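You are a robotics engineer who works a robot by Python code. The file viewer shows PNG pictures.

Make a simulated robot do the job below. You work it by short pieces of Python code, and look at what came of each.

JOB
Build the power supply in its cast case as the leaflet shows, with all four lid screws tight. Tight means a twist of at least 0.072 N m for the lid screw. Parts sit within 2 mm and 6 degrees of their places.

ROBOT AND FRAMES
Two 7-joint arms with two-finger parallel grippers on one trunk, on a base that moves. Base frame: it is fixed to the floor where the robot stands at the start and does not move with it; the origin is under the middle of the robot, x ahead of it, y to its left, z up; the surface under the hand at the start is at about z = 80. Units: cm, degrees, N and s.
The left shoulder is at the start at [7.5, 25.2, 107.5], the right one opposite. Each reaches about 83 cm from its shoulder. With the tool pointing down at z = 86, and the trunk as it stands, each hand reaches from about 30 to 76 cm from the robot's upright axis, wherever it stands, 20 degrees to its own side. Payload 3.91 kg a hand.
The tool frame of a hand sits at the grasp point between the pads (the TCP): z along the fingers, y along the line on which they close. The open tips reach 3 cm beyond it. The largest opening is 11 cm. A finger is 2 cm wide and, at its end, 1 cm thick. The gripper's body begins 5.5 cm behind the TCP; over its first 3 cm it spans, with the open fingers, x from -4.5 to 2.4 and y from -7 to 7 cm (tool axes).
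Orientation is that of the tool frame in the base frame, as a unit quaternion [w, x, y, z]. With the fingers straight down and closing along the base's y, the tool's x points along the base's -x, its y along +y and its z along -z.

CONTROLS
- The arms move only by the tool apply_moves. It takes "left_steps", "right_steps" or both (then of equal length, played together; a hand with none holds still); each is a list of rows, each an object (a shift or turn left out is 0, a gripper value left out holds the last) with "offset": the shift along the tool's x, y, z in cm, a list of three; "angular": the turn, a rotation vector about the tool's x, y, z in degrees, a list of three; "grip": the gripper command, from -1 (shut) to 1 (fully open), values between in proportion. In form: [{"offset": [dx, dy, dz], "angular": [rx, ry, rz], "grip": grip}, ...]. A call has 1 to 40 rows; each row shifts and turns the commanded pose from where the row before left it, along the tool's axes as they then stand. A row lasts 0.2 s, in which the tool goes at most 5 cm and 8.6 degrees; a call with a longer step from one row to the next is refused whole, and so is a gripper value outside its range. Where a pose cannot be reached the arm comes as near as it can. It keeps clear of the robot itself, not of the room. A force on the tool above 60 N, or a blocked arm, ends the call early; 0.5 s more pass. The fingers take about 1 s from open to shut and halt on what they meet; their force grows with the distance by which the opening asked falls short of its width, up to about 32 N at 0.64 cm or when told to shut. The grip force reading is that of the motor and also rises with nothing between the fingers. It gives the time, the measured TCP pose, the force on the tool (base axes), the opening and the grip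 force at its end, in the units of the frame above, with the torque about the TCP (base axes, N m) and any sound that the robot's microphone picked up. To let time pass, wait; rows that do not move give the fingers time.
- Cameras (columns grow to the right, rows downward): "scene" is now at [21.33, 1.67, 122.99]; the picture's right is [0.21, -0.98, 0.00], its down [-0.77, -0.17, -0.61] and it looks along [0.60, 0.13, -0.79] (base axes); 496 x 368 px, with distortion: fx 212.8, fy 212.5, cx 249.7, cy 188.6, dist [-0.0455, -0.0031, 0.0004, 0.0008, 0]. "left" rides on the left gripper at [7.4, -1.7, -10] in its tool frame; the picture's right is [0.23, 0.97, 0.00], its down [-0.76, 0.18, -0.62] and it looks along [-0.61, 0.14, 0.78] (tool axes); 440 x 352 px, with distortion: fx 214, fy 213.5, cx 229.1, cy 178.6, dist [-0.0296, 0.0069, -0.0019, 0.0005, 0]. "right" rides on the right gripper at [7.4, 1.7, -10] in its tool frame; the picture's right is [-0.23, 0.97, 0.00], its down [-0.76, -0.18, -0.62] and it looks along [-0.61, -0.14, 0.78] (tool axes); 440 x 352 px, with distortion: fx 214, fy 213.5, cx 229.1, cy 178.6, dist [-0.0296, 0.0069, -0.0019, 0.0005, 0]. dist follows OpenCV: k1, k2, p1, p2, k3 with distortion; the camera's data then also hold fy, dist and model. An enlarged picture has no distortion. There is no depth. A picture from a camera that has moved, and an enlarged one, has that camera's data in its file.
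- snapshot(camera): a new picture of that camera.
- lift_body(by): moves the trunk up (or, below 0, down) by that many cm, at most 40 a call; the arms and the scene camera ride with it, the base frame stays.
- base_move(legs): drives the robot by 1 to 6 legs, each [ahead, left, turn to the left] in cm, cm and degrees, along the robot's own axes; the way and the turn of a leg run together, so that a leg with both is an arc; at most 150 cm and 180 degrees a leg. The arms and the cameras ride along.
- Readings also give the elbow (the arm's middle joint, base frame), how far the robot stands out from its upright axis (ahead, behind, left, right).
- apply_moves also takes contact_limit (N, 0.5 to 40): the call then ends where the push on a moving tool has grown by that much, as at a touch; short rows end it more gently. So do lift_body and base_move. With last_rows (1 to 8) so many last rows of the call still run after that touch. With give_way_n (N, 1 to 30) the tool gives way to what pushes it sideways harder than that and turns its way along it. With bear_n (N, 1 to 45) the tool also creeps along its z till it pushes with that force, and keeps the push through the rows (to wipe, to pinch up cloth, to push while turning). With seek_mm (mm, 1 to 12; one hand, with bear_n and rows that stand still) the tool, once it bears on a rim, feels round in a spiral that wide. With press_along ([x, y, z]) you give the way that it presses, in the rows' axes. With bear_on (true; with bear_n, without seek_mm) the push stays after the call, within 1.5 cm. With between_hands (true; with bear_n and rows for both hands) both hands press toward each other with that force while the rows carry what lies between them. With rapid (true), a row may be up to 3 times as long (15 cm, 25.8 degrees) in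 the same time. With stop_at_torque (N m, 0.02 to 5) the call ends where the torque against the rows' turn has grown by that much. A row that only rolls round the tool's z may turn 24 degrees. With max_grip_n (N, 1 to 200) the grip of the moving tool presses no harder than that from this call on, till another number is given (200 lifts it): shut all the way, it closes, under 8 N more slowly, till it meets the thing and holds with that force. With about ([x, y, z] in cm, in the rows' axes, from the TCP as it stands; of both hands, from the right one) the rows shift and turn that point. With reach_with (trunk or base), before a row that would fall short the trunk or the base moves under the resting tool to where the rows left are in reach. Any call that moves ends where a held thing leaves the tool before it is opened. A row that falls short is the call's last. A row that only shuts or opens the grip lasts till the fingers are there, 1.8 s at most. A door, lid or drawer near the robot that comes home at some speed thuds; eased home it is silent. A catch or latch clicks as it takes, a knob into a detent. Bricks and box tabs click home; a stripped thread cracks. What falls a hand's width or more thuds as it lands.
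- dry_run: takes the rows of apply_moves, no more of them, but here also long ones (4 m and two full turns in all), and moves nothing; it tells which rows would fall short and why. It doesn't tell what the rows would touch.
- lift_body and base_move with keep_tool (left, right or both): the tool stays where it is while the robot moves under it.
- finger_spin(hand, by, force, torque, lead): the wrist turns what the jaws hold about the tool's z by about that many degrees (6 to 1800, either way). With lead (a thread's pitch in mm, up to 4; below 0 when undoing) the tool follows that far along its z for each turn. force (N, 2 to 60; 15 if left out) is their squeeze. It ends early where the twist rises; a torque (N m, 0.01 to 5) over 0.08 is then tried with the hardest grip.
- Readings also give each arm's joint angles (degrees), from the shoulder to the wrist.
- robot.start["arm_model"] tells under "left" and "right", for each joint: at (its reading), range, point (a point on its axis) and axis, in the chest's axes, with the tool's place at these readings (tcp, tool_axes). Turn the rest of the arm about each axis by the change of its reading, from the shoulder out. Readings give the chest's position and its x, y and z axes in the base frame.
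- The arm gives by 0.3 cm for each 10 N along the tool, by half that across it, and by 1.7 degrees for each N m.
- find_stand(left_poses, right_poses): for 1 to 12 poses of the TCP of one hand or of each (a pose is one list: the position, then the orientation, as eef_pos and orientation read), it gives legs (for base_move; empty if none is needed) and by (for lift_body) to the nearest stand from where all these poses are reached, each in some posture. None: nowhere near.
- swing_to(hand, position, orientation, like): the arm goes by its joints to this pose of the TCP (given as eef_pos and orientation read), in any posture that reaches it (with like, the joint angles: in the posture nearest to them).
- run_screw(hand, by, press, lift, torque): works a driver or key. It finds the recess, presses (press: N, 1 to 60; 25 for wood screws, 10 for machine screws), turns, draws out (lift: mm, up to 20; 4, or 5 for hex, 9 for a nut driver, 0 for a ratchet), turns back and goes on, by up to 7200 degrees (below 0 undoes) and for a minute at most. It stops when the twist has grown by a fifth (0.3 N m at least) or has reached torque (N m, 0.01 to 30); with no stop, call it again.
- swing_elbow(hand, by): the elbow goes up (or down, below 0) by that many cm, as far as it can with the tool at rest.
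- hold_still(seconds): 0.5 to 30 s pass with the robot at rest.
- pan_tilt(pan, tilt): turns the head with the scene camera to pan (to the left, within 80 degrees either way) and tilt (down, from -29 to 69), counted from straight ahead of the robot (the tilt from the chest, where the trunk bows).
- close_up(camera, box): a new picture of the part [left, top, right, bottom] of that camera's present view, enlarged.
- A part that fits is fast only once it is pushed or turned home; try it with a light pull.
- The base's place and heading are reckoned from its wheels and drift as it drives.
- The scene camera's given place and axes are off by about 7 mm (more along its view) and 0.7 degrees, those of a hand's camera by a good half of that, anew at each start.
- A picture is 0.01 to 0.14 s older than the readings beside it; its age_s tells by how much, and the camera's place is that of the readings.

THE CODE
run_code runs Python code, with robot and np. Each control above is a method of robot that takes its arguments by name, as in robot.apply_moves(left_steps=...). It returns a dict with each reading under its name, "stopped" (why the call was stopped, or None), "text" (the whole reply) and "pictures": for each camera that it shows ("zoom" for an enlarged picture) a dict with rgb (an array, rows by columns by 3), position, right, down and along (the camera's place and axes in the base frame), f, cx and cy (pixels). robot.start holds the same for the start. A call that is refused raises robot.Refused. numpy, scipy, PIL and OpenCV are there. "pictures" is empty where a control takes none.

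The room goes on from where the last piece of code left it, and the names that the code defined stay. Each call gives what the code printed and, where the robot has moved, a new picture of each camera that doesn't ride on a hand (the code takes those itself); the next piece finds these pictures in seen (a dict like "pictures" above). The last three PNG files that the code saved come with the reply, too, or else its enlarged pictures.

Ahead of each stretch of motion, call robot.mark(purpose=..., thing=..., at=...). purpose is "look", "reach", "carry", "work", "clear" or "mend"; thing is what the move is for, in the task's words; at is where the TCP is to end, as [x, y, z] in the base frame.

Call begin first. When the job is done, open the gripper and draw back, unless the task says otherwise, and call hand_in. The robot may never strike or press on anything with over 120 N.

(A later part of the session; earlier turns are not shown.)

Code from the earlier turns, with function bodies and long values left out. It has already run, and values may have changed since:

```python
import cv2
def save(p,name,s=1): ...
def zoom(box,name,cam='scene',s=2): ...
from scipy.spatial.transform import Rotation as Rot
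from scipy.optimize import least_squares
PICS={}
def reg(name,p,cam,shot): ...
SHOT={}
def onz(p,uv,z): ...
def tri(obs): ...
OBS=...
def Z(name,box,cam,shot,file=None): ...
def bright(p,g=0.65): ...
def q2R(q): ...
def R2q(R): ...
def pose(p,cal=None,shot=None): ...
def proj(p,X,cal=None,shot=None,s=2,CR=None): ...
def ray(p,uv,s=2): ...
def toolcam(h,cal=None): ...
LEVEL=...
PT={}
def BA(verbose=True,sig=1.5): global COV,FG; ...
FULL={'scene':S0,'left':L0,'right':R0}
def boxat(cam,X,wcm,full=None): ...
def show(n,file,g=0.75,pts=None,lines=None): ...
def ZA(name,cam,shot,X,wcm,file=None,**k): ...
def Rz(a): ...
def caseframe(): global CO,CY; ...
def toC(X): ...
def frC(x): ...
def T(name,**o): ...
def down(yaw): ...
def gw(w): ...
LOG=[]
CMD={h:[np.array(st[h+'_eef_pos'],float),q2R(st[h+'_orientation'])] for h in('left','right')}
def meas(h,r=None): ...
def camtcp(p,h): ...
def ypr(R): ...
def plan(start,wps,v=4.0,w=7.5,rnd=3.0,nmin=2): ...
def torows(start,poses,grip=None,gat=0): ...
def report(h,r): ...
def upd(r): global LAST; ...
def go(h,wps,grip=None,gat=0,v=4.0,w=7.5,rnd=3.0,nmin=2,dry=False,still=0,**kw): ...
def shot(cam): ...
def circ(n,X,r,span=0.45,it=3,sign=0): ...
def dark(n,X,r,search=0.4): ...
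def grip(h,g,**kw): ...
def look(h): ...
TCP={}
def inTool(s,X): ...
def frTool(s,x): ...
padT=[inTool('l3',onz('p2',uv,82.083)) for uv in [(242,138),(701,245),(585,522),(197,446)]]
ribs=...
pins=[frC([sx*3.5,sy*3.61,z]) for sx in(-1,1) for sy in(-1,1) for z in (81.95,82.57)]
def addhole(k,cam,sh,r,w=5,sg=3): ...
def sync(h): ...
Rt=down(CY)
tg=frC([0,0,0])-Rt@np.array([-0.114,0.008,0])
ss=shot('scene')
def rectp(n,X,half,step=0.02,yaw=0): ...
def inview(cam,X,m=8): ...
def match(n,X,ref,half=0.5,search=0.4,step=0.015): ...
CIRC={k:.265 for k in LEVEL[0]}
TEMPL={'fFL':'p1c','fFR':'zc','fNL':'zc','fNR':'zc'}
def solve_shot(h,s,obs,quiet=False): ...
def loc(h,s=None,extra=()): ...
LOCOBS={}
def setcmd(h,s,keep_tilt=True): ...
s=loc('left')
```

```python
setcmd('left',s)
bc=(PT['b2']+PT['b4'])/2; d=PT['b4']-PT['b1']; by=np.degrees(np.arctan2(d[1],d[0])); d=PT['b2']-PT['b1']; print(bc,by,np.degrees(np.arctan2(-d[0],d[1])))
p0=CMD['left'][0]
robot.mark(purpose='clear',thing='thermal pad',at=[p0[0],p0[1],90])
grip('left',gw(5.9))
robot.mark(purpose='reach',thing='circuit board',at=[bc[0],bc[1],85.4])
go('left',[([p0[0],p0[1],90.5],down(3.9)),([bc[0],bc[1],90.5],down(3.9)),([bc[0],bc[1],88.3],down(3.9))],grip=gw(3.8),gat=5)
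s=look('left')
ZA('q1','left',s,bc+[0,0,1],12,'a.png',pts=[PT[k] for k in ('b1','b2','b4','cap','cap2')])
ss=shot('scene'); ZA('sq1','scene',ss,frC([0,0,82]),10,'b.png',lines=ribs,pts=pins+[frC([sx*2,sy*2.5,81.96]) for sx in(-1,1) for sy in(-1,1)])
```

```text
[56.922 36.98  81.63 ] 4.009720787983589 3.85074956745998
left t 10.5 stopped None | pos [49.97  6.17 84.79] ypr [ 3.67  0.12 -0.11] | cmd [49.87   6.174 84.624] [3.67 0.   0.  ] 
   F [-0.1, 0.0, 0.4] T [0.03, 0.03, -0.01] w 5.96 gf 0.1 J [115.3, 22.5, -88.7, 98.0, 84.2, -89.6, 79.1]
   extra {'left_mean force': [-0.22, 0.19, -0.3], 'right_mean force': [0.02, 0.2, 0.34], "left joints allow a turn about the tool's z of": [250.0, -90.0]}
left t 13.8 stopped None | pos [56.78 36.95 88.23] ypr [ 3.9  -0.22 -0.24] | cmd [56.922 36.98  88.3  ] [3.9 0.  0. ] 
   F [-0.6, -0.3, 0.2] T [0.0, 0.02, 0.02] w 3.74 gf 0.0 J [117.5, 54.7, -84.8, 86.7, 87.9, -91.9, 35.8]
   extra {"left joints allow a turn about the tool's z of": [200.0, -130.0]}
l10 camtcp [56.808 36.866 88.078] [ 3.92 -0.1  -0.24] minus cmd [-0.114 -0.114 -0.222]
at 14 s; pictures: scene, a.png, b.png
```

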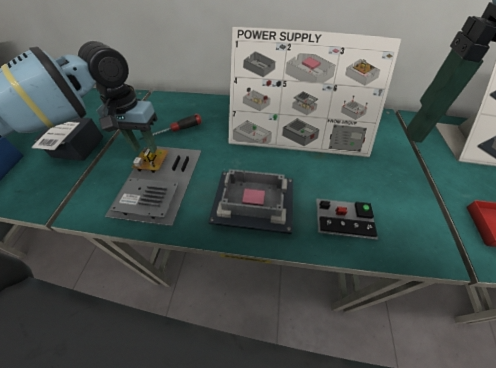

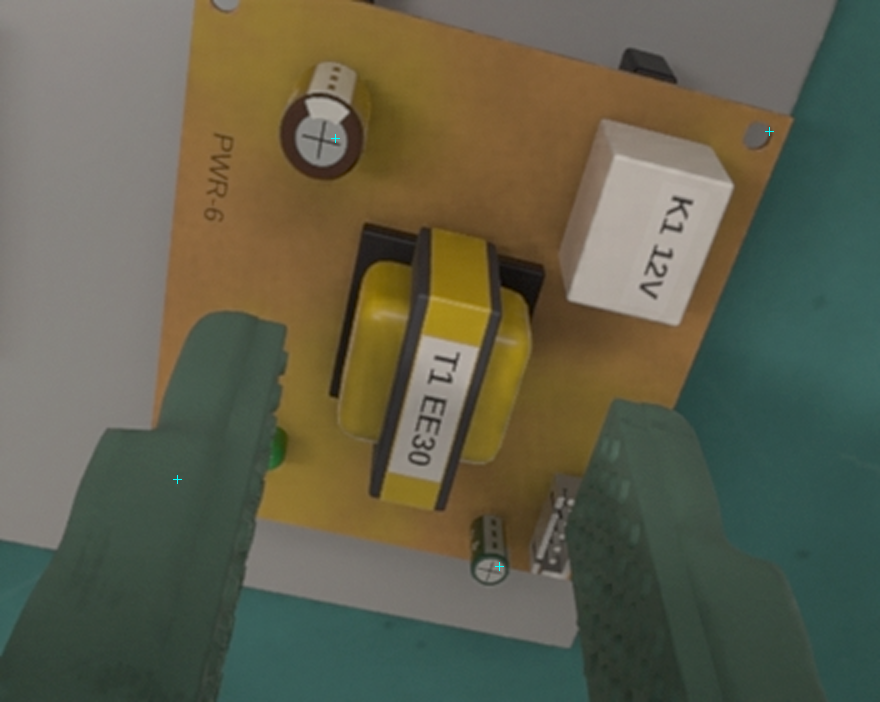

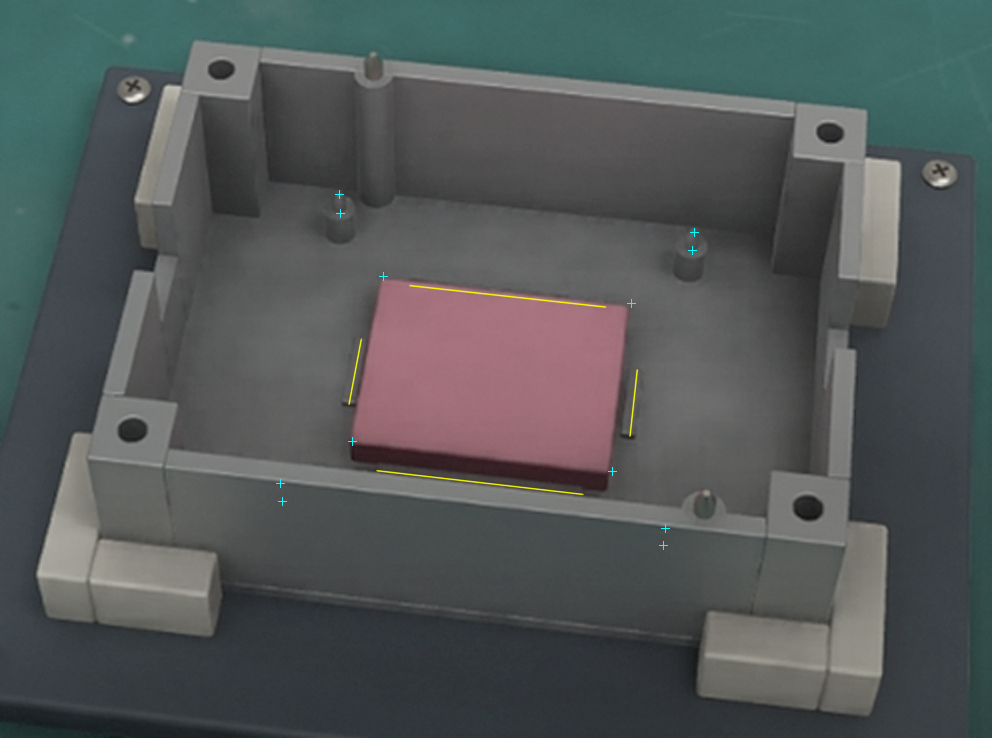

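```python
SH_SIG=np.array([.08,.08,.08,.1,.1,.1])
for k,r_ in dict(lid3=.28,lidp2=.225,lid4=.28).items():
    if inview('left',PT[k]): addhole(k,'left','l10',r_)
OBS['b2']['q1']=(757,135); OBS['cap']['q1']=(321,140); OBS['cap2']['q1']=(490,569)
ZA('q1b','left','l10',PT['b1'],5); uv,X,rr,e=circ('q1b',onz('q1',(226,-2),PT['b1'][2]),.17); print(uv,rr,e); OBS['b1']['q1b']=uv+(3,)
for s_ in('l7','l9'):
    for n,uv,X,sg in LOCOBS[s_]:
        if n[0]=='h': OBS[n[:3]][n]=tuple(uv)+(3,)
BA(verbose=['b1','b2','b4','cap','lid1','lid3']+LEVEL[0],sig=1.2); print(caseframe())
def truetcp(h,n):
    C,R=pose(PICS[n]); t,Q=toolcam(h); Rt=R@Q.T; s=PICS[n]['shot']; TCP[s]=(C-Rt@t,Rt); print('true TCP',TCP[s][0],ypr(Rt).round(2),'minus cmd',TCP[s][0]-CMD[h][0])
truetcp('left','q1')
bc=(PT['b2']+PT['b4'])/2
def TB(name,**o):
    X,e=tri(o); print(name,Rz(-3.92)@(X-bc),e)
TB('N L',zb=(385,362),lb2=(532,310),p1b=(585,333),q1=(502,312))
TB('N R',zb=(431,367),lb2=(458,301),p1b=(510,315),q1=(410,297))
TB('F R',zb=(481,275),lb2=(395,485),p1b=(393,497),q1=(370,497))
TB('F L',zb=(438,272),lb2=(467,494),p1b=(458,515),q1=(444,511))
for uv in [(343,380),(523,385),(338,420),(500,455)]:
    print([ (Rz(-3.92)@(onz('q1',uv,z)-bc)).round(2) for z in (83.2,83.5)])
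```

```text
(np.float64(429.68), np.float64(369.76)) 0.167 0.002
  fing lf1 [0.3 2. ]  fing lf1 [-0.1 -2.6]  fing lf2 [0.8 0.1]  fing lf2 [-1.7  3.4]  fing rf1 [-0.6  1.5]  fing rf1 [1.9 0.6]  fing rf2 [-2.8 -2.1]  fing rf2 [ 1.3 -0.3]  fing p1 [-0.7 -1.4]  fing p1 [1.8 0.6]  fing p1b [ 0.7 -2.9]  sf sfl [-0.02  0.05]  sf sfl [0.01 0.01]  sf sfr [0.04 0.02]
cost 31.46817712524931 FG [0.981 0.068 2.983]
scene [ 0.235 -0.272 -0.718 -0.811  0.461  0.322  0.001] [0.122 0.128 0.183 0.145 0.139 0.121 0.004]
left [ 0.002 -0.159  0.949 -0.168 -0.056 -0.502  0.001] [0.031 0.058 0.112 0.133 0.107 0.078 0.003]
right [-0.064 -0.041  0.156 -0.191 -0.063  0.031 -0.003] [0.045 0.065 0.122 0.168 0.145 0.092 0.004]
l0 [-0.003 -0.008  0.011 -0.037 -0.047 -0.101]
l1 [-0.086 -0.025  0.032  0.009  0.02  -0.023]
l10 [ 0.078 -0.016 -0.017  0.035  0.024  0.007]
l5 [ 0.009 -0.003  0.052 -0.015 -0.007  0.025]
l7 [-0.087 -0.058 -0.109  0.024 -0.025 -0.008]
l9 [ 0.061  0.031  0.039 -0.011  0.022 -0.001]
r0 [ 0.034  0.032 -0.03  -0.029 -0.009  0.067]
s0 [ 0.009 -0.011 -0.005 -0.033  0.021  0.015]
b1 [53.596 33.196 81.627] [0.068 0.055 0.125]
b2 [53.122 40.187 81.629] [0.072 0.069 0.125]
b4 [60.798 33.693 81.631] [0.08  0.06  0.125]
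cap [54.419 34.765 83.22 ] [0.069 0.058 0.125]
lid1 [40.864 25.615 81.874] [0.057 0.049 0.122]
lid3 [48.658 38.188 81.874] [0.067 0.064 0.122]
hFL [53.905 12.437 85.073] [0.064 0.038 0.118]
hFR [54.72   0.447 85.073] [0.069 0.042 0.118]
hNL [45.304 11.852 85.073] [0.057 0.038 0.118]
hNR [46.12  -0.138 85.072] [0.061 0.041 0.118]
(array([50.012,  6.15 ,  0.   ]), np.float64(3.8899425347953747))
true TCP [56.757 36.937 88.077] [ 3.93 -0.14 -0.22] minus cmd [-0.165 -0.043 -0.223]
N L [-1.475  0.507  2.479] [0.046, 0.028, 0.026, 0.022]
N R [-1.482 -0.584  2.542] [0.056, 0.034, 0.05, 0.05]
F R [ 1.466 -0.515  2.523] [0.014, 0.009, 0.043, 0.022]
F L [1.511 0.546 2.454] [0.011, 0.033, 0.03, 0.011]
[array([ 0.35, -1.16,  1.57]), array([ 0.19, -1.17,  1.87])]
[array([-0.16,  1.23,  1.57]), array([-0.31,  1.17,  1.87])]
[array([ 0.97, -1.12,  1.57]), array([ 0.8 , -1.13,  1.87])]
[array([0.97, 1.22, 1.57]), array([0.8 , 1.16, 1.87])]
at 14 s; pictures: 092_zoom.png
```

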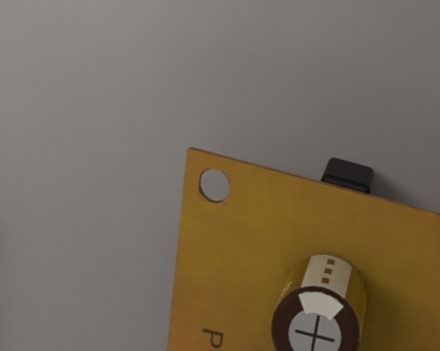

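```python
setcmd('left','l10',keep_tilt=False)
go('left',[([bc[0],bc[1],85.4],down(3.92))],v=1.5)
grip('left',-1,max_grip_n=18)
s=look('left')
ZA('q2','left',s,bc+[-1,0,1],14,'a.png',pts=[PT[k] for k in ('b1','b2','b4','cap','cap2')])
```

```text
left t 14.9 stopped None | pos [56.95 36.99 85.52] ypr [ 4.01 -0.47  0.21] | cmd [56.96 36.94 85.4 ] [3.92 0.   0.  ] 
   F [-0.5, -0.2, 0.2] T [-0.02, -0.03, -0.01] w 3.74 gf 0.0 J [114.8, 53.9, -85.4, 85.5, 86.2, -89.5, 35.4]
   extra {"left joints allow a turn about the tool's z of": [200.0, -130.0]}
left t 16.1 stopped None | pos [56.92 36.96 85.55] ypr [ 3.9  -0.01  0.34] | cmd [56.96 36.94 85.4 ] [3.92 0.   0.  ] 
   F [-0.5, -0.1, 0.3] T [-0.03, 0.02, -0.01] w 2.21 gf 15.4 J [114.7, 54.2, -85.3, 86.1, 85.9, -89.2, 35.7]
   extra {'left_mean force': [0.01, -0.11, -0.23], 'right_mean force': [0.16, -0.02, -0.14], "left joints allow a turn about the tool's z of": [200.0, -130.0]}
l12 camtcp [56.992 37.044 85.494] [3.91 0.09 0.32] minus cmd [0.032 0.104 0.094]
at 16 s; pictures: scene, a.png
```

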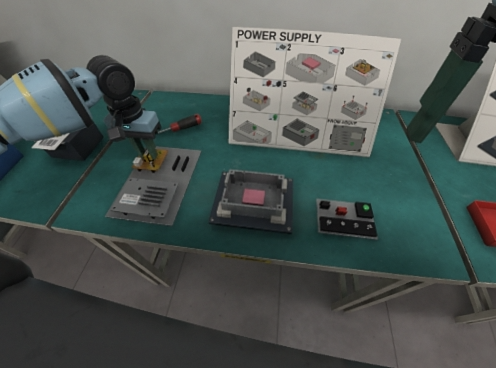

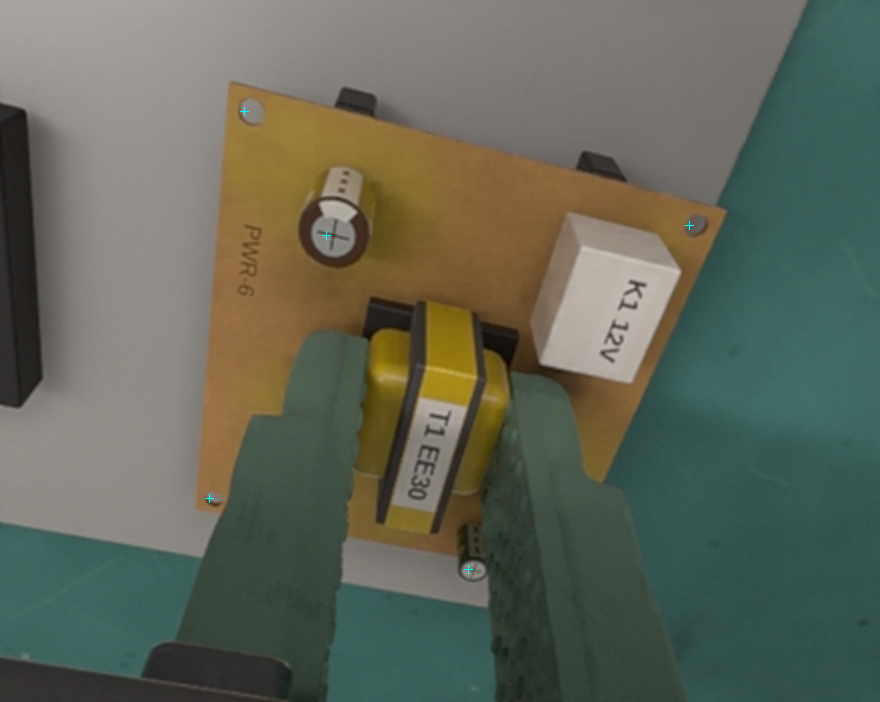

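```python
p0=CMD['left'][0]; Rb=down(CY-90)
robot.mark(purpose='carry',thing='circuit board',at=[CO[0],CO[1],86.0])
W=[([p0[0],p0[1],88],down(3.9)),([p0[0]-1,p0[1]-4,92],down(-8)),([CO[0],CO[1],92],Rb),([CO[0],CO[1],90],Rb)]
go('left',W,dry=True)
go('left',W)
s=loc('left')
save(FULL['left'],'b.png',2)
ZA('q3','left',s,frTool(s,[1,0,3]),14,'a.png',pts=pins)
```

```text
16 every row is in reach
left t 19.8 stopped None | pos [50.41  6.21 90.21] ypr [-85.54   0.     0.  ] | cmd [50.012  6.15  90.   ] [-86.11   0.     0.  ] 
   F [0.3, 0.2, -1.2] T [-0.02, -0.01, 0.02] w 2.21 gf 15.7 J [119.5, 22.1, -84.9, 97.1, 88.8, -94.7, -10.7]
   extra {"left joints allow a turn about the tool's z of": [160.0, -180.0]}
l13 camtcp [50.295  6.233 90.069] [-85.68   0.04   0.02] minus cmd [0.282 0.084 0.069]
 used ['hFL_l13', 'hNL_l13', 'hNR_l13']
 shot l13 [ 0.081  0.069 -0.056 -0.075  0.017 -0.038] res [-0.  -0.3  0.2  0.1 -0.1  0.2]
 true TCP [50.385  6.229 90.165] [-85.64   0.05  -0.05] minus cmd [0.373 0.079 0.165]
at 20 s; pictures: scene, b.png, a.png
```

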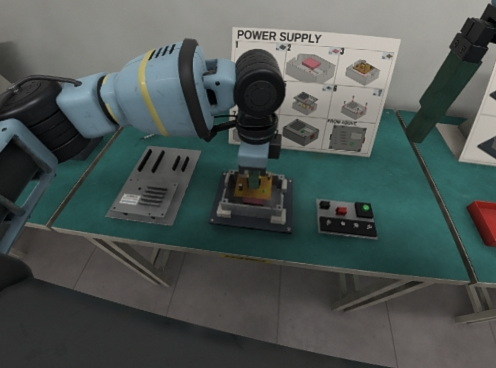

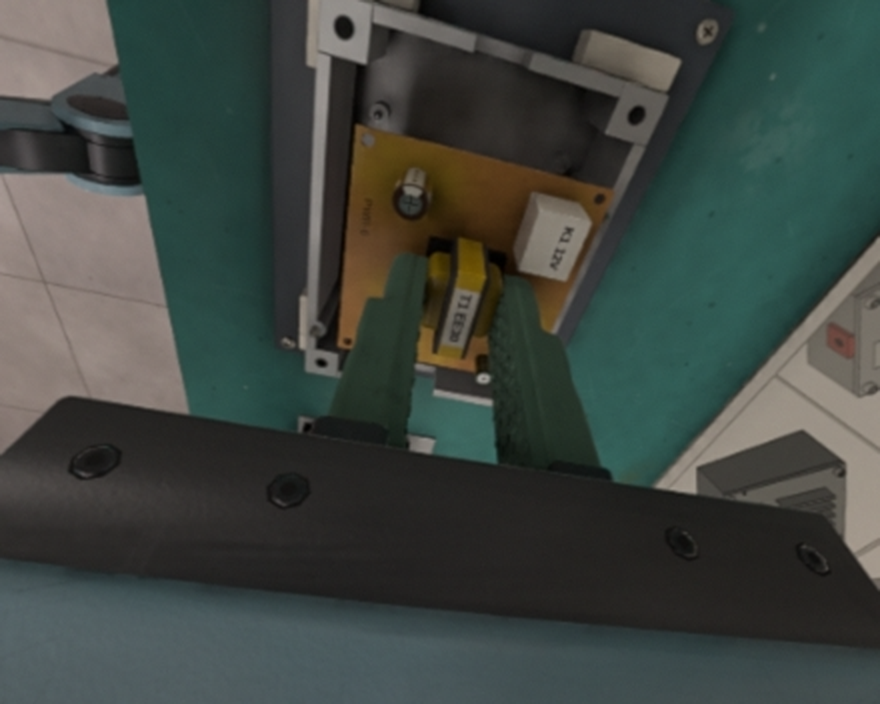

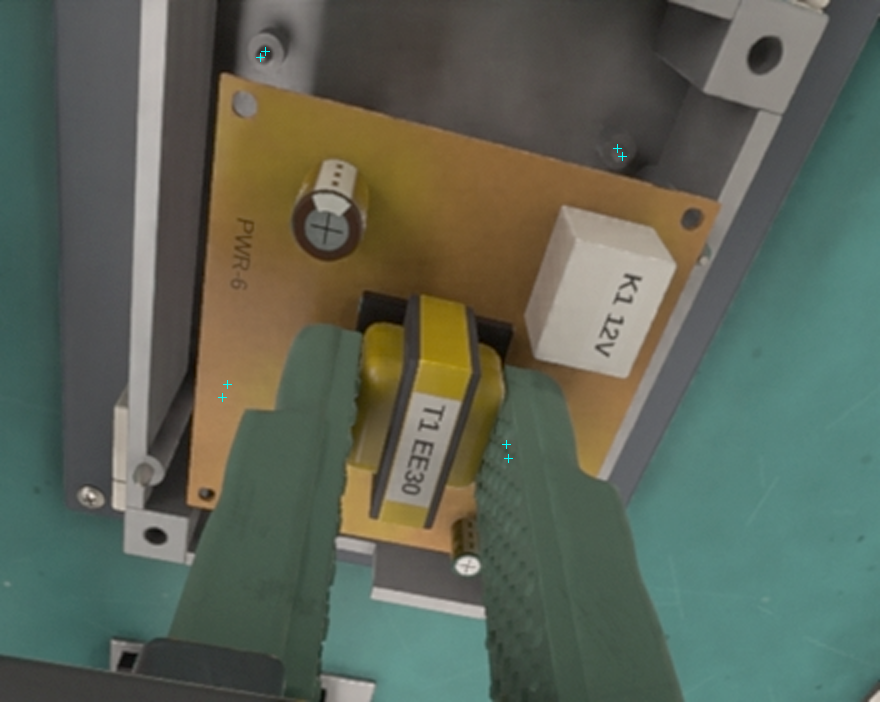

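```python
BM={k:Rz(-3.92)@(PT[k]-bc) for k in ('b1','b2','b4','cap','cap2')}; print(BM)
def fitbody(obs,X0,R0,tilt_sig=0.5,zsig=0.2):
    def res(x):
        R=Rot.from_rotvec(np.radians(x[3:])).as_matrix()@R0
        return np.concatenate([(proj(n,X0+x[:3]+R@m)-uv)/1.2 for n,uv,m in obs]+[x[3:5]/tilt_sig,[x[2]/zsig]])
    f=least_squares(res,np.zeros(6)); print(' fit',f.x,'res',f.fun.round(1))
    return X0+f.x[:3],Rot.from_rotvec(np.radians(f.x[3:])).as_matrix()@R0
zb_=TCP['l13'][0][2]-3.88
ob=[]
for k,uv in dict(b1=(245,104),b2=(692,218),b4=(206,493)).items():
    u,X,rr,e=circ('q3',onz('q3',uv,zb_),.167); print(k,u,rr,e); ob.append(('q3',np.array(u),BM[k]))
ob+=[('q3',(327,229),BM['cap']),('q3',(467,566),BM['cap2'])]
Xb,Rbd=fitbody(ob,frTool('l13',[0,0,3.88]),Rz(-85.64))
boardT=(inTool('l13',Xb),TCP['l13'][1].T@Rbd); print(boardT[0],Rot.from_matrix(Rbd).as_euler('zyx',degrees=True))
ZA('q4','left','l13',frC([-3.5,3.6,82.2]),5,'a.png',pts=pins)
ZA('q5','left','l13',frC([3.5,3.6,82.2]),5,'b.png',pts=pins,g=0.5)
ss=loc('scene'); ZA('sq3','scene',ss,Xb,14,'c.png',pts=[Xb+Rbd@m for m in BM.values()])
```

```text
{'b1': array([-3.612, -3.505, -0.003]), 'b2': array([-3.607,  3.502, -0.001]), 'b4': array([ 3.607, -3.502,  0.001]), 'cap': array([-2.683, -1.996,  1.59 ]), 'cap2': array([3.23 , 1.701, 1.156])}
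b1 (np.float64(244.84), np.float64(103.64)) 0.164 0.0046
b2 (np.float64(691.8), np.float64(218.8)) 0.173 0.0038
b4 (np.float64(205.99), np.float64(494.09)) 0.169 0.0054
 fit [-0.024  0.074  0.05  -0.173  0.119 -0.07 ] res [-0.3 -0.   0.1  0.5  0.2  0.  -0.1 -0.2  0.2 -0.3 -0.3  0.2  0.3]
[ 0.075 -0.018  3.83 ] [-85.71    0.119  -0.173]
 used ['hFL_s14', 'hFR_s14', 'hNL_s14', 'hNR_s14', 'fFR_s14', 'fNL_s14', 'fNR_s14']
 shot s14 [ 0.     0.009 -0.003  0.003  0.026  0.034] res [ 0.5  0.2 -0.3 -0.5 -0.2 -0.2  0.1  0.4 -0.3  0.  -0.1  0.   0.3  0.5]
at 20 s; pictures: a.png, b.png, c.png
```

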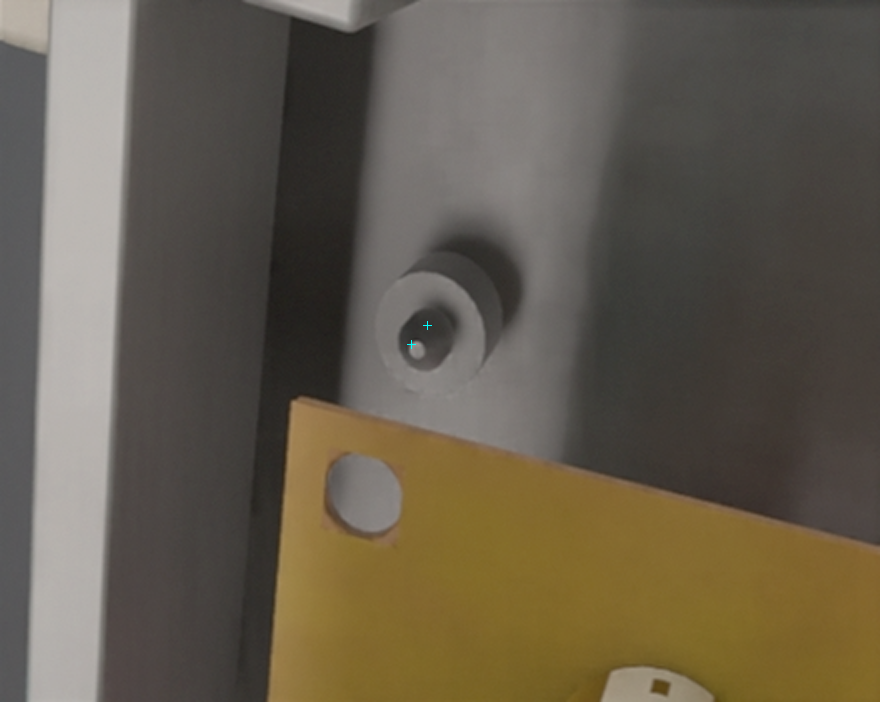

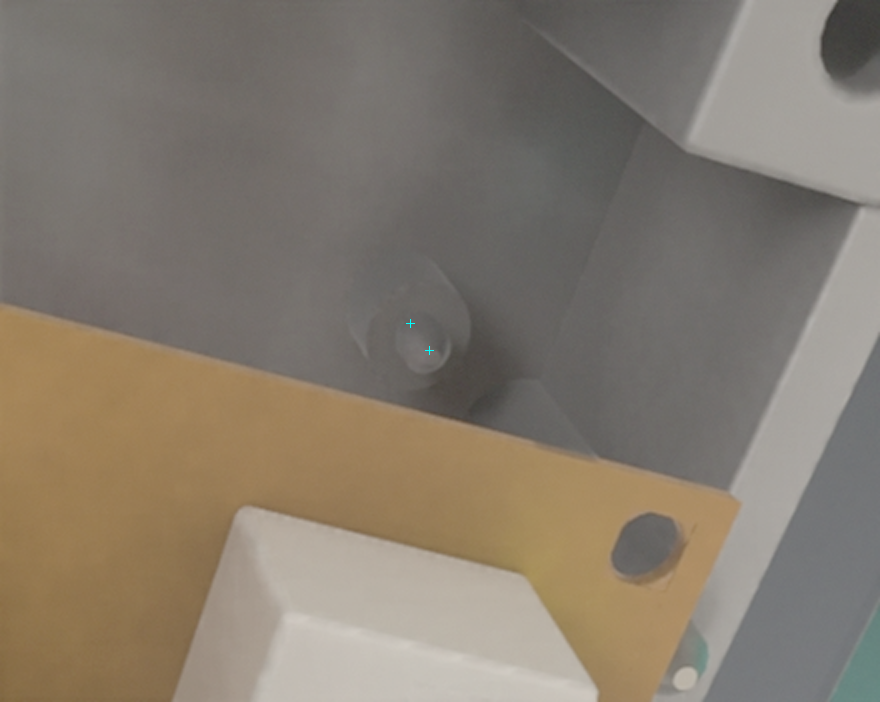

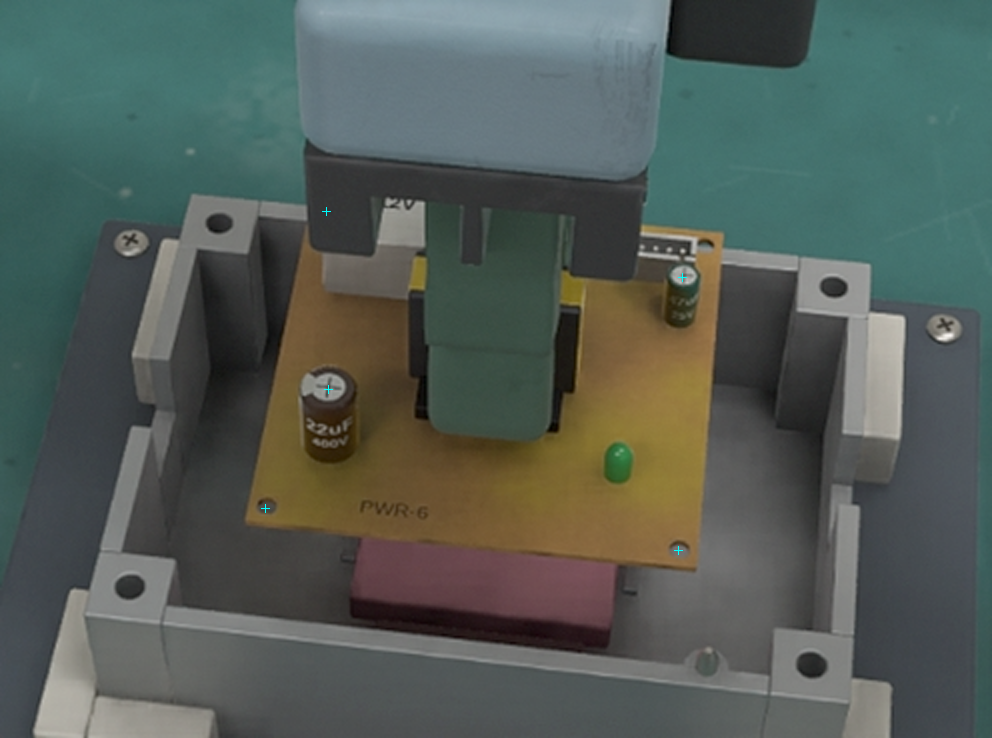

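```python
pins=[frC([sx*3.503,sy*3.609,z]) for sx in(-1,1) for sy in(-1,1) for z in (82.05,82.6)]
setcmd('left','l13')
Rb=down(CY-90+0.07); tg=CO-Rb@(boardT[0]*[1,1,0])
go('left',[([tg[0]+0.03,tg[1],89.6],Rb),([tg[0]+0.03,tg[1],86.85],Rb)],v=1.2,rnd=0.3)
s=loc('left')
def bodyerr(s,bt): 
    X=frTool(s,bt[0]); R=TCP[s][1]@bt[1]; print('body in case',toC(X),Rot.from_matrix(Rz(-CY)@R).as_euler('zyx',degrees=True)); return X,R
Xb,Rbd=bodyerr(s,boardT)
ZA('q4','left',s,frC([-3.5,3.6,82.6]),5,'a.png',pts=pins+[Xb+Rbd@m for m in BM.values()])
ZA('q5','left',s,frC([3.5,3.6,82.6]),5,'b.png',pts=pins+[Xb+Rbd@m for m in BM.values()],g=0.5)
```

```text
left t 21.2 stopped None | pos [49.79  6.01 86.94] ypr [-86.03   0.08   0.08] | cmd [50.065  6.076 86.85 ] [-86.04   0.     0.  ] 
   F [0.4, 0.1, -0.8] T [0.04, -0.02, -0.01] w 2.21 gf 15.2 J [116.3, 22.2, -86.5, 98.1, 85.6, -92.3, -10.3]
   extra {"left joints allow a turn about the tool's z of": [160.0, -180.0]}
l15 camtcp [49.81   5.981 86.876] [-86.11   0.03   0.04] minus cmd [-0.255 -0.095  0.026]
 used ['hFL_l15', 'hNL_l15']
 shot l15 [ 0.051 -0.035 -0.008  0.01   0.013  0.009] res [-0. -0.  0. -0.]
 true TCP [49.851  6.029 86.859] [-86.11   0.04   0.06] minus cmd [-0.214 -0.047  0.009]
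body in case [-0.184 -0.031 83.029] [-90.066   0.131  -0.052]
at 21 s; pictures: scene, a.png, b.png
```

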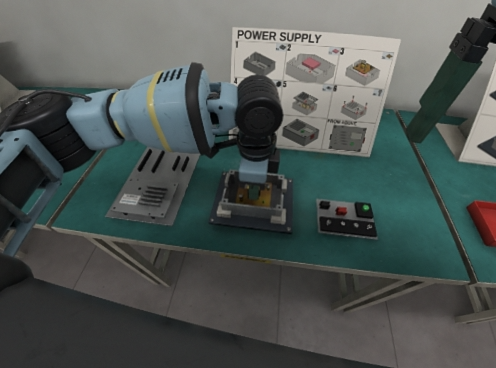

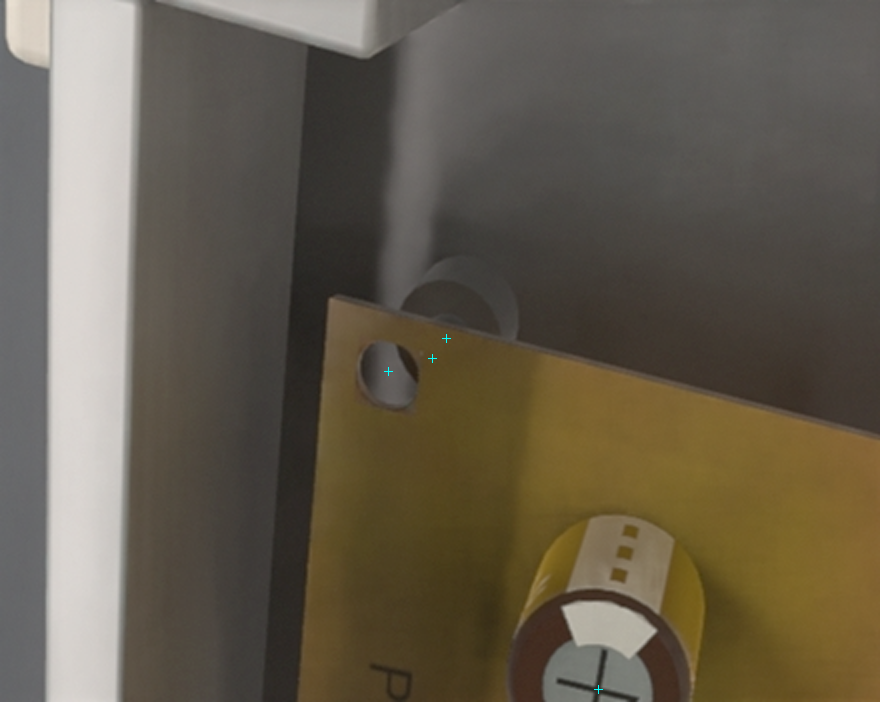

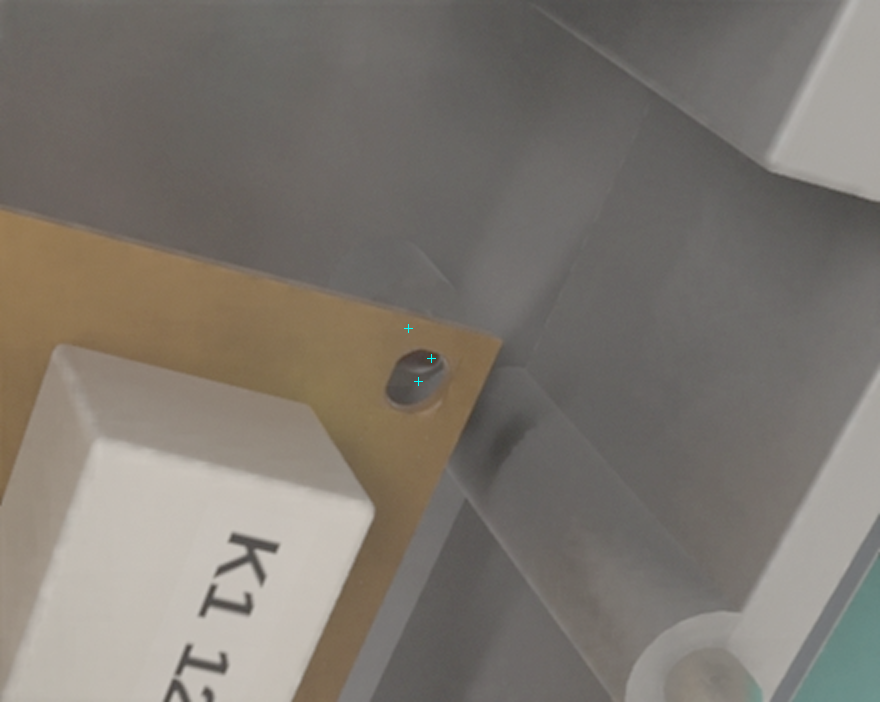

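```python
setcmd('left',s)
go('left',[([tg[0],tg[1],86.62],Rb)],v=0.3)
s=loc('left'); Xb,Rbd=bodyerr(s,boardT)
ZA('q4','left',s,frC([-3.5,3.6,82.6]),5,'a.png',pts=pins+[Xb+Rbd@m for m in BM.values()])
if np.linalg.norm(toC(Xb)[:2])<0.07:
    setcmd('left',s)
    go('left',[([tg[0],tg[1],86.45],Rb),([tg[0],tg[1],85.7],Rb)],v=0.2,rnd=0.05,contact_limit=5)
    s=loc('left'); Xb,Rbd=bodyerr(s,boardT)
    ZA('q4','left',s,frC([-3.5,3.6,82.2]),5,'b.png',pts=[Xb+Rbd@m for m in BM.values()])
    ZA('q5','left',s,frC([0,1,82.6]),14,'c.png',g=0.6)
```

```text
left t 22.0 stopped None | pos [50.06  6.06 86.63] ypr [-86.03   0.08   0.08] | cmd [50.035  6.076 86.62 ] [-86.04   0.     0.  ] 
   F [-0.1, 0.5, 0.2] T [0.01, -0.03, 0.02] w 2.21 gf 15.2 J [116.1, 22.1, -86.7, 97.6, 85.2, -92.1, -10.8]
   extra {"left joints allow a turn about the tool's z of": [160.0, -180.0]}
l16 camtcp [50.075  6.147 86.554] [-86.03   0.06   0.06] minus cmd [ 0.039  0.072 -0.066]
 used ['hFL_l16', 'hNL_l16', 'hNR_l16']
 shot l16 [ 0.028  0.033  0.021 -0.087 -0.085  0.06 ] res [ 0.  -0.3  0.5  0.3 -0.5  0.1]
 true TCP [50.101  6.1   86.569] [-86.13   0.05  -0.03] minus cmd [ 0.066  0.025 -0.051]
body in case [ 0.071  0.018 82.739] [-90.087   0.124  -0.139]
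at 22 s; pictures: scene, a.png
```

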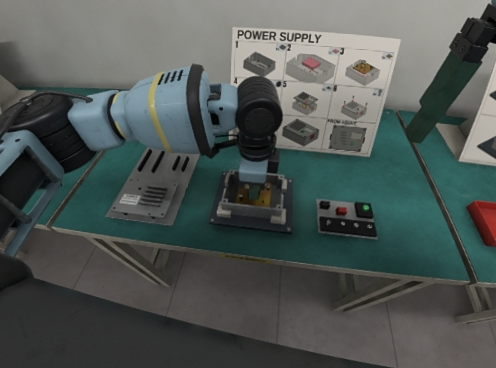

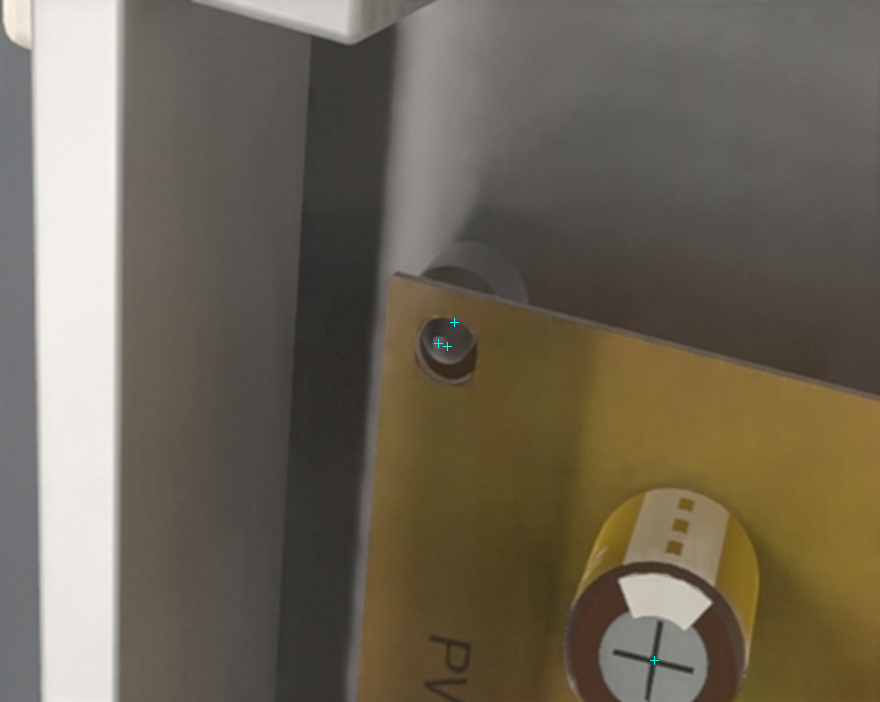

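```python
setcmd('left',s)
go('left',[([tg[0]+0.015,tg[1],86.4],Rb),([tg[0]+0.015,tg[1],85.6],Rb)],v=0.2,rnd=0.05,contact_limit=6)
s=loc('left'); Xb,Rbd=bodyerr(s,boardT)
ZA('q4','left',s,frC([-3.5,3.6,82.2]),5,'b.png',pts=[Xb+Rbd@m for m in BM.values()])
ZA('q5','left',s,frC([0,1,82.6]),14,'c.png',g=0.6)
```

```text
left t 24.0 stopped stopped in row 7 (left hand): the force on the tool changed by as much as was asked; the commanded pose now lies on the row's line, as far along as the tool got | pos [49.98  6.06 86.23] ypr [-86.03   0.16   0.01] | cmd [50.05   6.076 85.6  ] [-86.04   0.     0.  ] 
   F [-0.3, -0.3, 0.2] T [-0.05, -0.09, -0.01] w 2.21 gf 15.6 J [115.5, 22.2, -86.8, 97.7, 84.6, -91.7, -10.8]
   extra {"left joints allow a turn about the tool's z of": [160.0, -190.0], 'stopped in row 7 (left hand)': "the force on the tool changed by as much as was asked; the commanded pose now lies on the row's line, as far along as the tool got"}
l17 camtcp [49.973  6.099 86.12 ] [-86.05   0.07   0.02] minus cmd [-0.007  0.039 -0.11 ]
 used ['hFL_l17', 'hNL_l17']
 shot l17 [ 0.085 -0.025  0.057 -0.004 -0.025  0.078] res [-0.1  0.2  0.1 -0.2]
 true TCP [50.055  6.107 86.06 ] [-86.13   0.09   0.03] minus cmd [ 0.075  0.047 -0.17 ]
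body in case [ 0.029  0.031 82.231] [-90.088   0.08   -0.087]
at 24 s; pictures: scene, b.png, c.png
```

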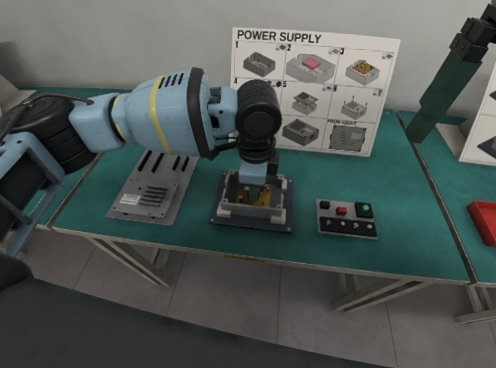

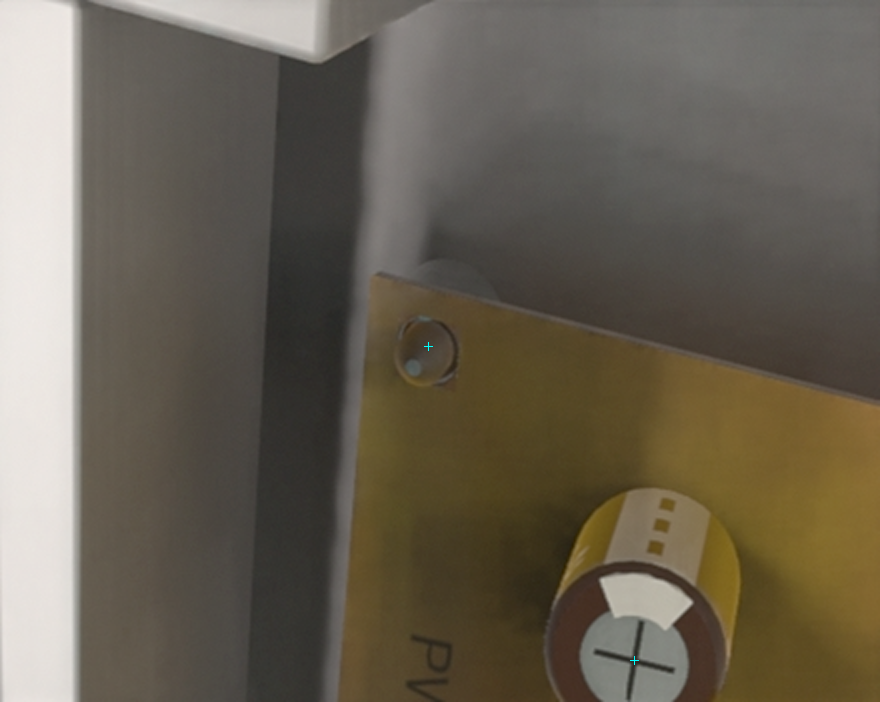

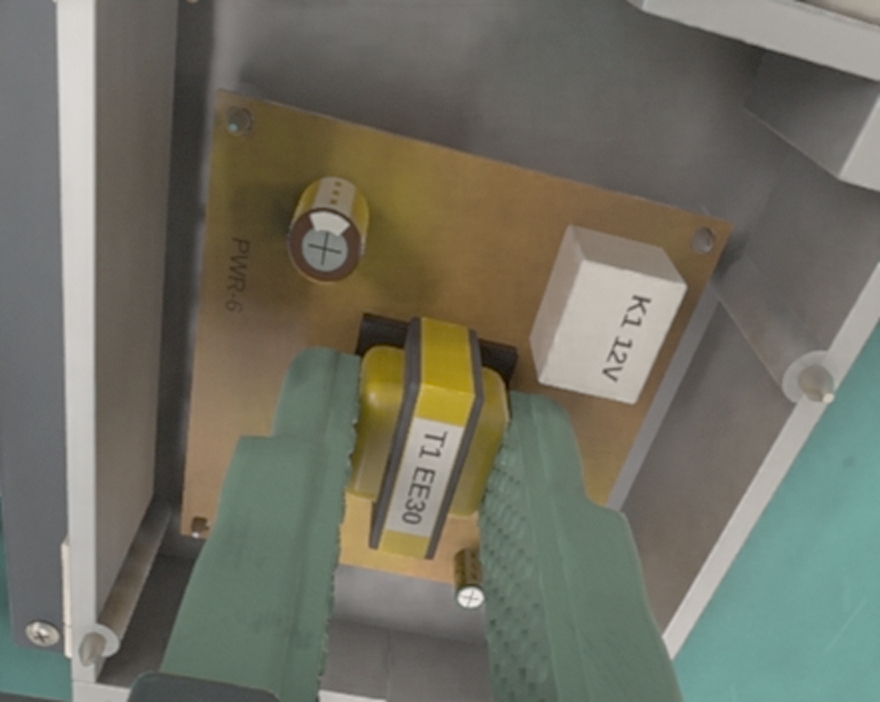

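```python
setcmd('left',s)
sr=look('right'); ss=loc('scene')
ZA('g1','right',sr,[51.5,-12.6,81],8,'a.png',g=0.5)
ZA('g2','scene',ss,[51.5,-12.6,81],8,'b.png',g=0.5)
print(PICS['g1']['position'],PICS['rt']['position'])
```

```text
r18 camtcp [ 39.883 -16.898 114.072] [0.01 0.01 0.  ] minus cmd [ 0.083  0.002 -0.098]
 used ['hFL_s19', 'hFR_s19', 'hNL_s19', 'hNR_s19', 'fFR_s19', 'fNL_s19', 'fNR_s19']
 shot s19 [ 0.002  0.02  -0.002  0.012  0.035  0.062] res [ 0.6  0.2 -0.1 -0.5 -0.4 -0.2  0.1  0.5 -0.6 -0.2  0.1  0.1 -0.2  0.2]
[ 32.53 -15.19 124.17] [ 32.53 -15.19 124.17]
at 24 s; pictures: a.png, b.png
```

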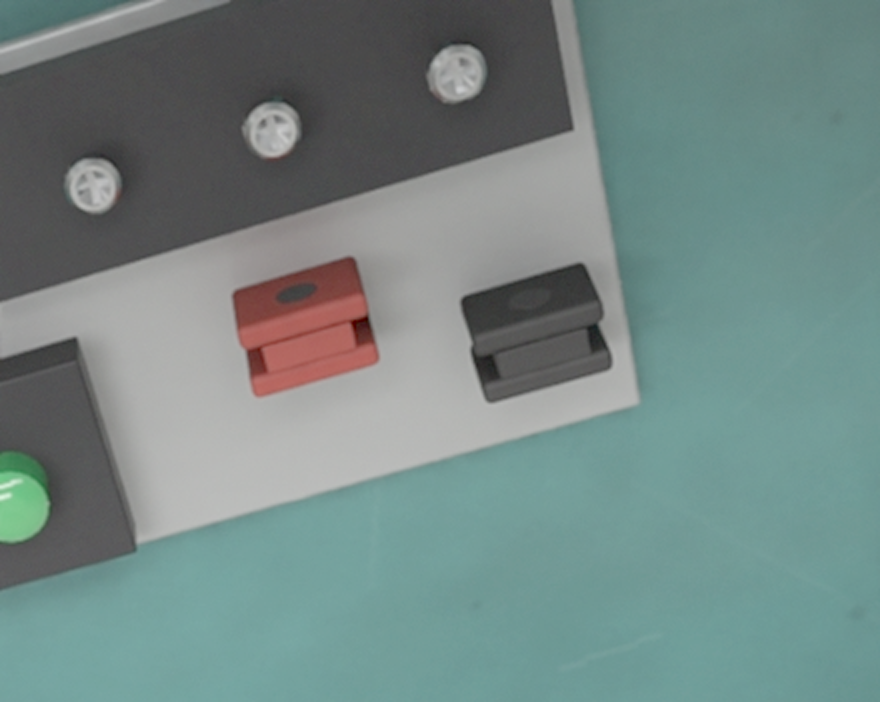

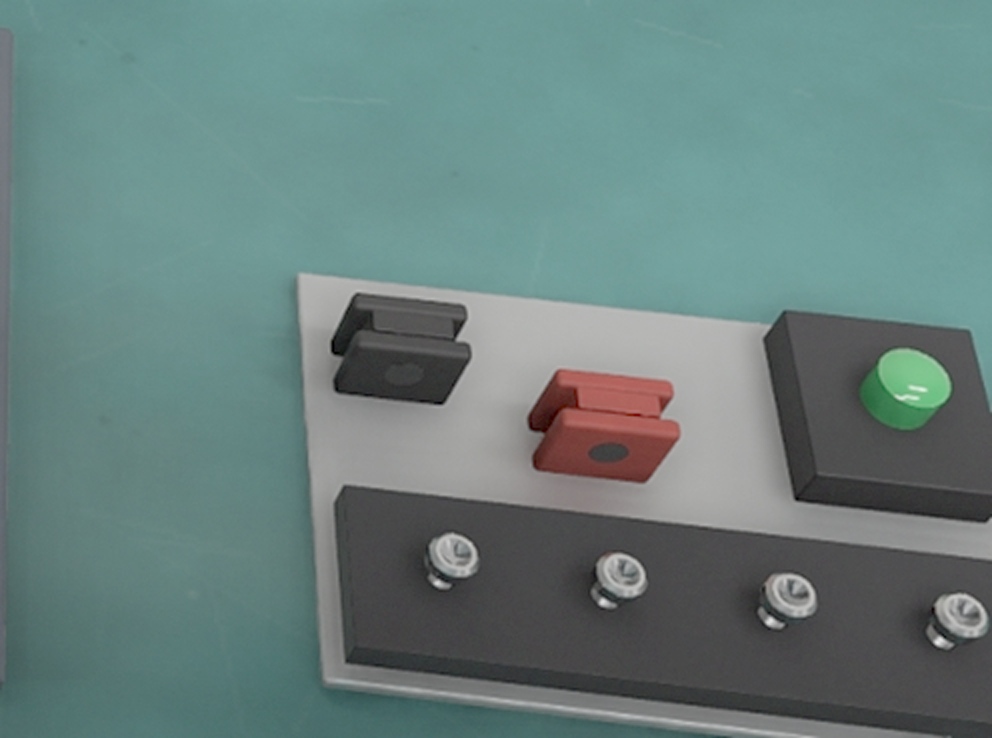

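```python
PICS['g1']['shot']='r0'
G={}
G['rFL']=T('red FL',g1=(379,361),g2=(556,369)); G['rFR']=T('red FR',g1=(255,397),g2=(674,380))
G['rNL']=T('red NL',g1=(367,299),g2=(560,421)); G['rNR']=T('red NR',g1=(238,334),g2=(682,434))
T('red NL bot',g1=(355,257),g2=(534,469));T('red NR bot',g1=(232,292),g2=(649,483))
G['kFL']=T('blk FL',g1=(613,367),g2=(354,293)); G['kFR']=T('blk FR',g1=(487,403),g2=(467,305))
G['kNL']=T('blk NL',g1=(602,307),g2=(356,343)); G['kNR']=T('blk NR',g1=(472,342),g2=(472,355))
T('blk NL bot',g1=(585,264),g2=(334,392));T('blk NR bot',g1=(460,299),g2=(444,405))
T('red web NL',g1=(350,323),g2=(579,408)); T('red web FR',g1=(267,373),g2=(658,396))
for c in 'rk':
    P=np.array([G[c+k] for k in('FL','FR','NR','NL')]); d=P[0]+P[3]-P[1]-P[2]; print(c,P.mean(0),np.degrees(np.arctan2(-d[0],d[1])))
for yaw in (94,-86):
    go('right',[([51,-14.5,88],down(yaw))],dry=True)
for yaw in (4,94,-86):
    go('right',[([51,-14.5,90],down(4)),([49.6,12.7,88],down(yaw))],dry=True)
```

```text
red FL [ 50.969 -13.534  82.   ] case [ -0.381 -19.703  82.   ] [0.008, 0.008]
red FR [ 51.058 -15.675  82.148] case [ -0.438 -21.845  82.148] [0.012, 0.012]
red NL [ 49.879 -13.579  81.91 ] case [ -1.471 -19.674  81.91 ] [0.014, 0.014]
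red NR [ 49.928 -15.765  82.065] case [ -1.571 -21.858  82.065] [0.001, 0.001]
red NL bot [ 49.76  -13.604  80.311] case [ -1.592 -19.691  80.311] [0.013, 0.013]
red NR bot [ 49.868 -15.759  80.342] case [ -1.63  -21.848  80.342] [0.014, 0.014]
blk FL [51.944 -9.72  82.056] case [  0.851 -15.964  82.056] [0.0, 0.0]
blk FR [ 52.078 -11.867  82.087] case [  0.839 -18.115  82.087] [0.002, 0.002]
blk NL [50.91  -9.793 81.891] case [ -0.186 -15.967  81.891] [0.022, 0.022]
blk NR [ 51.003 -11.97   81.969] case [ -0.241 -18.145  81.969] [0.001, 0.001]
blk NL bot [50.786 -9.795 80.285] case [ -0.31  -15.96   80.285] [0.02, 0.02]
blk NR bot [ 50.938 -11.946  80.237] case [ -0.304 -18.116  80.237] [0.009, 0.009]
red web NL [ 50.191 -13.918  81.987] case [ -1.183 -20.034  81.987] [0.012, 0.012]
red web FR [ 50.743 -15.409  81.998] case [ -0.734 -21.558  81.998] [0.004, 0.004]
r [ 50.458 -14.638  82.031] 1.8181312918352175
k [ 51.484 -10.837  82.001] 3.0019432354537763
15 every row is in reach
14 every row is in reach
16 right hand would fall short: row 11, 12, 13, 14, 15, 16 (row 11: the arm would meet the other arm; short by 0.7 cm and 0.0 degrees; no clear posture reaches the last pose from here; it does with the base 10.0 cm ahead and 0.0 to the left and the trunk moved by -15.0; with reach_with the robot looks for a place from which the rows are in reach)
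21 right hand would fall short: row 14, 15, 16, 17, 18, 19, 20, 21 (row 14: the arm would meet the other arm; short by 2.3 cm and 7.0 degrees; no clear posture reaches the last pose from here; it does with the base 10.0 cm ahead and 0.0 to the left and the trunk moved by 15.0; with reach_with the robot looks for a place from which the rows are in reach)
21 right hand would fall short: row 14, 15, 16, 17, 18, 19, 20, 21 (row 14: the arm would meet the other arm; short by 2.4 cm and 7.0 degrees; the last pose is in reach with the trunk moved by -20.0 cm; with reach_with the robot looks for a place from which the rows are in reach)
at 24 s; pictures: scene
```

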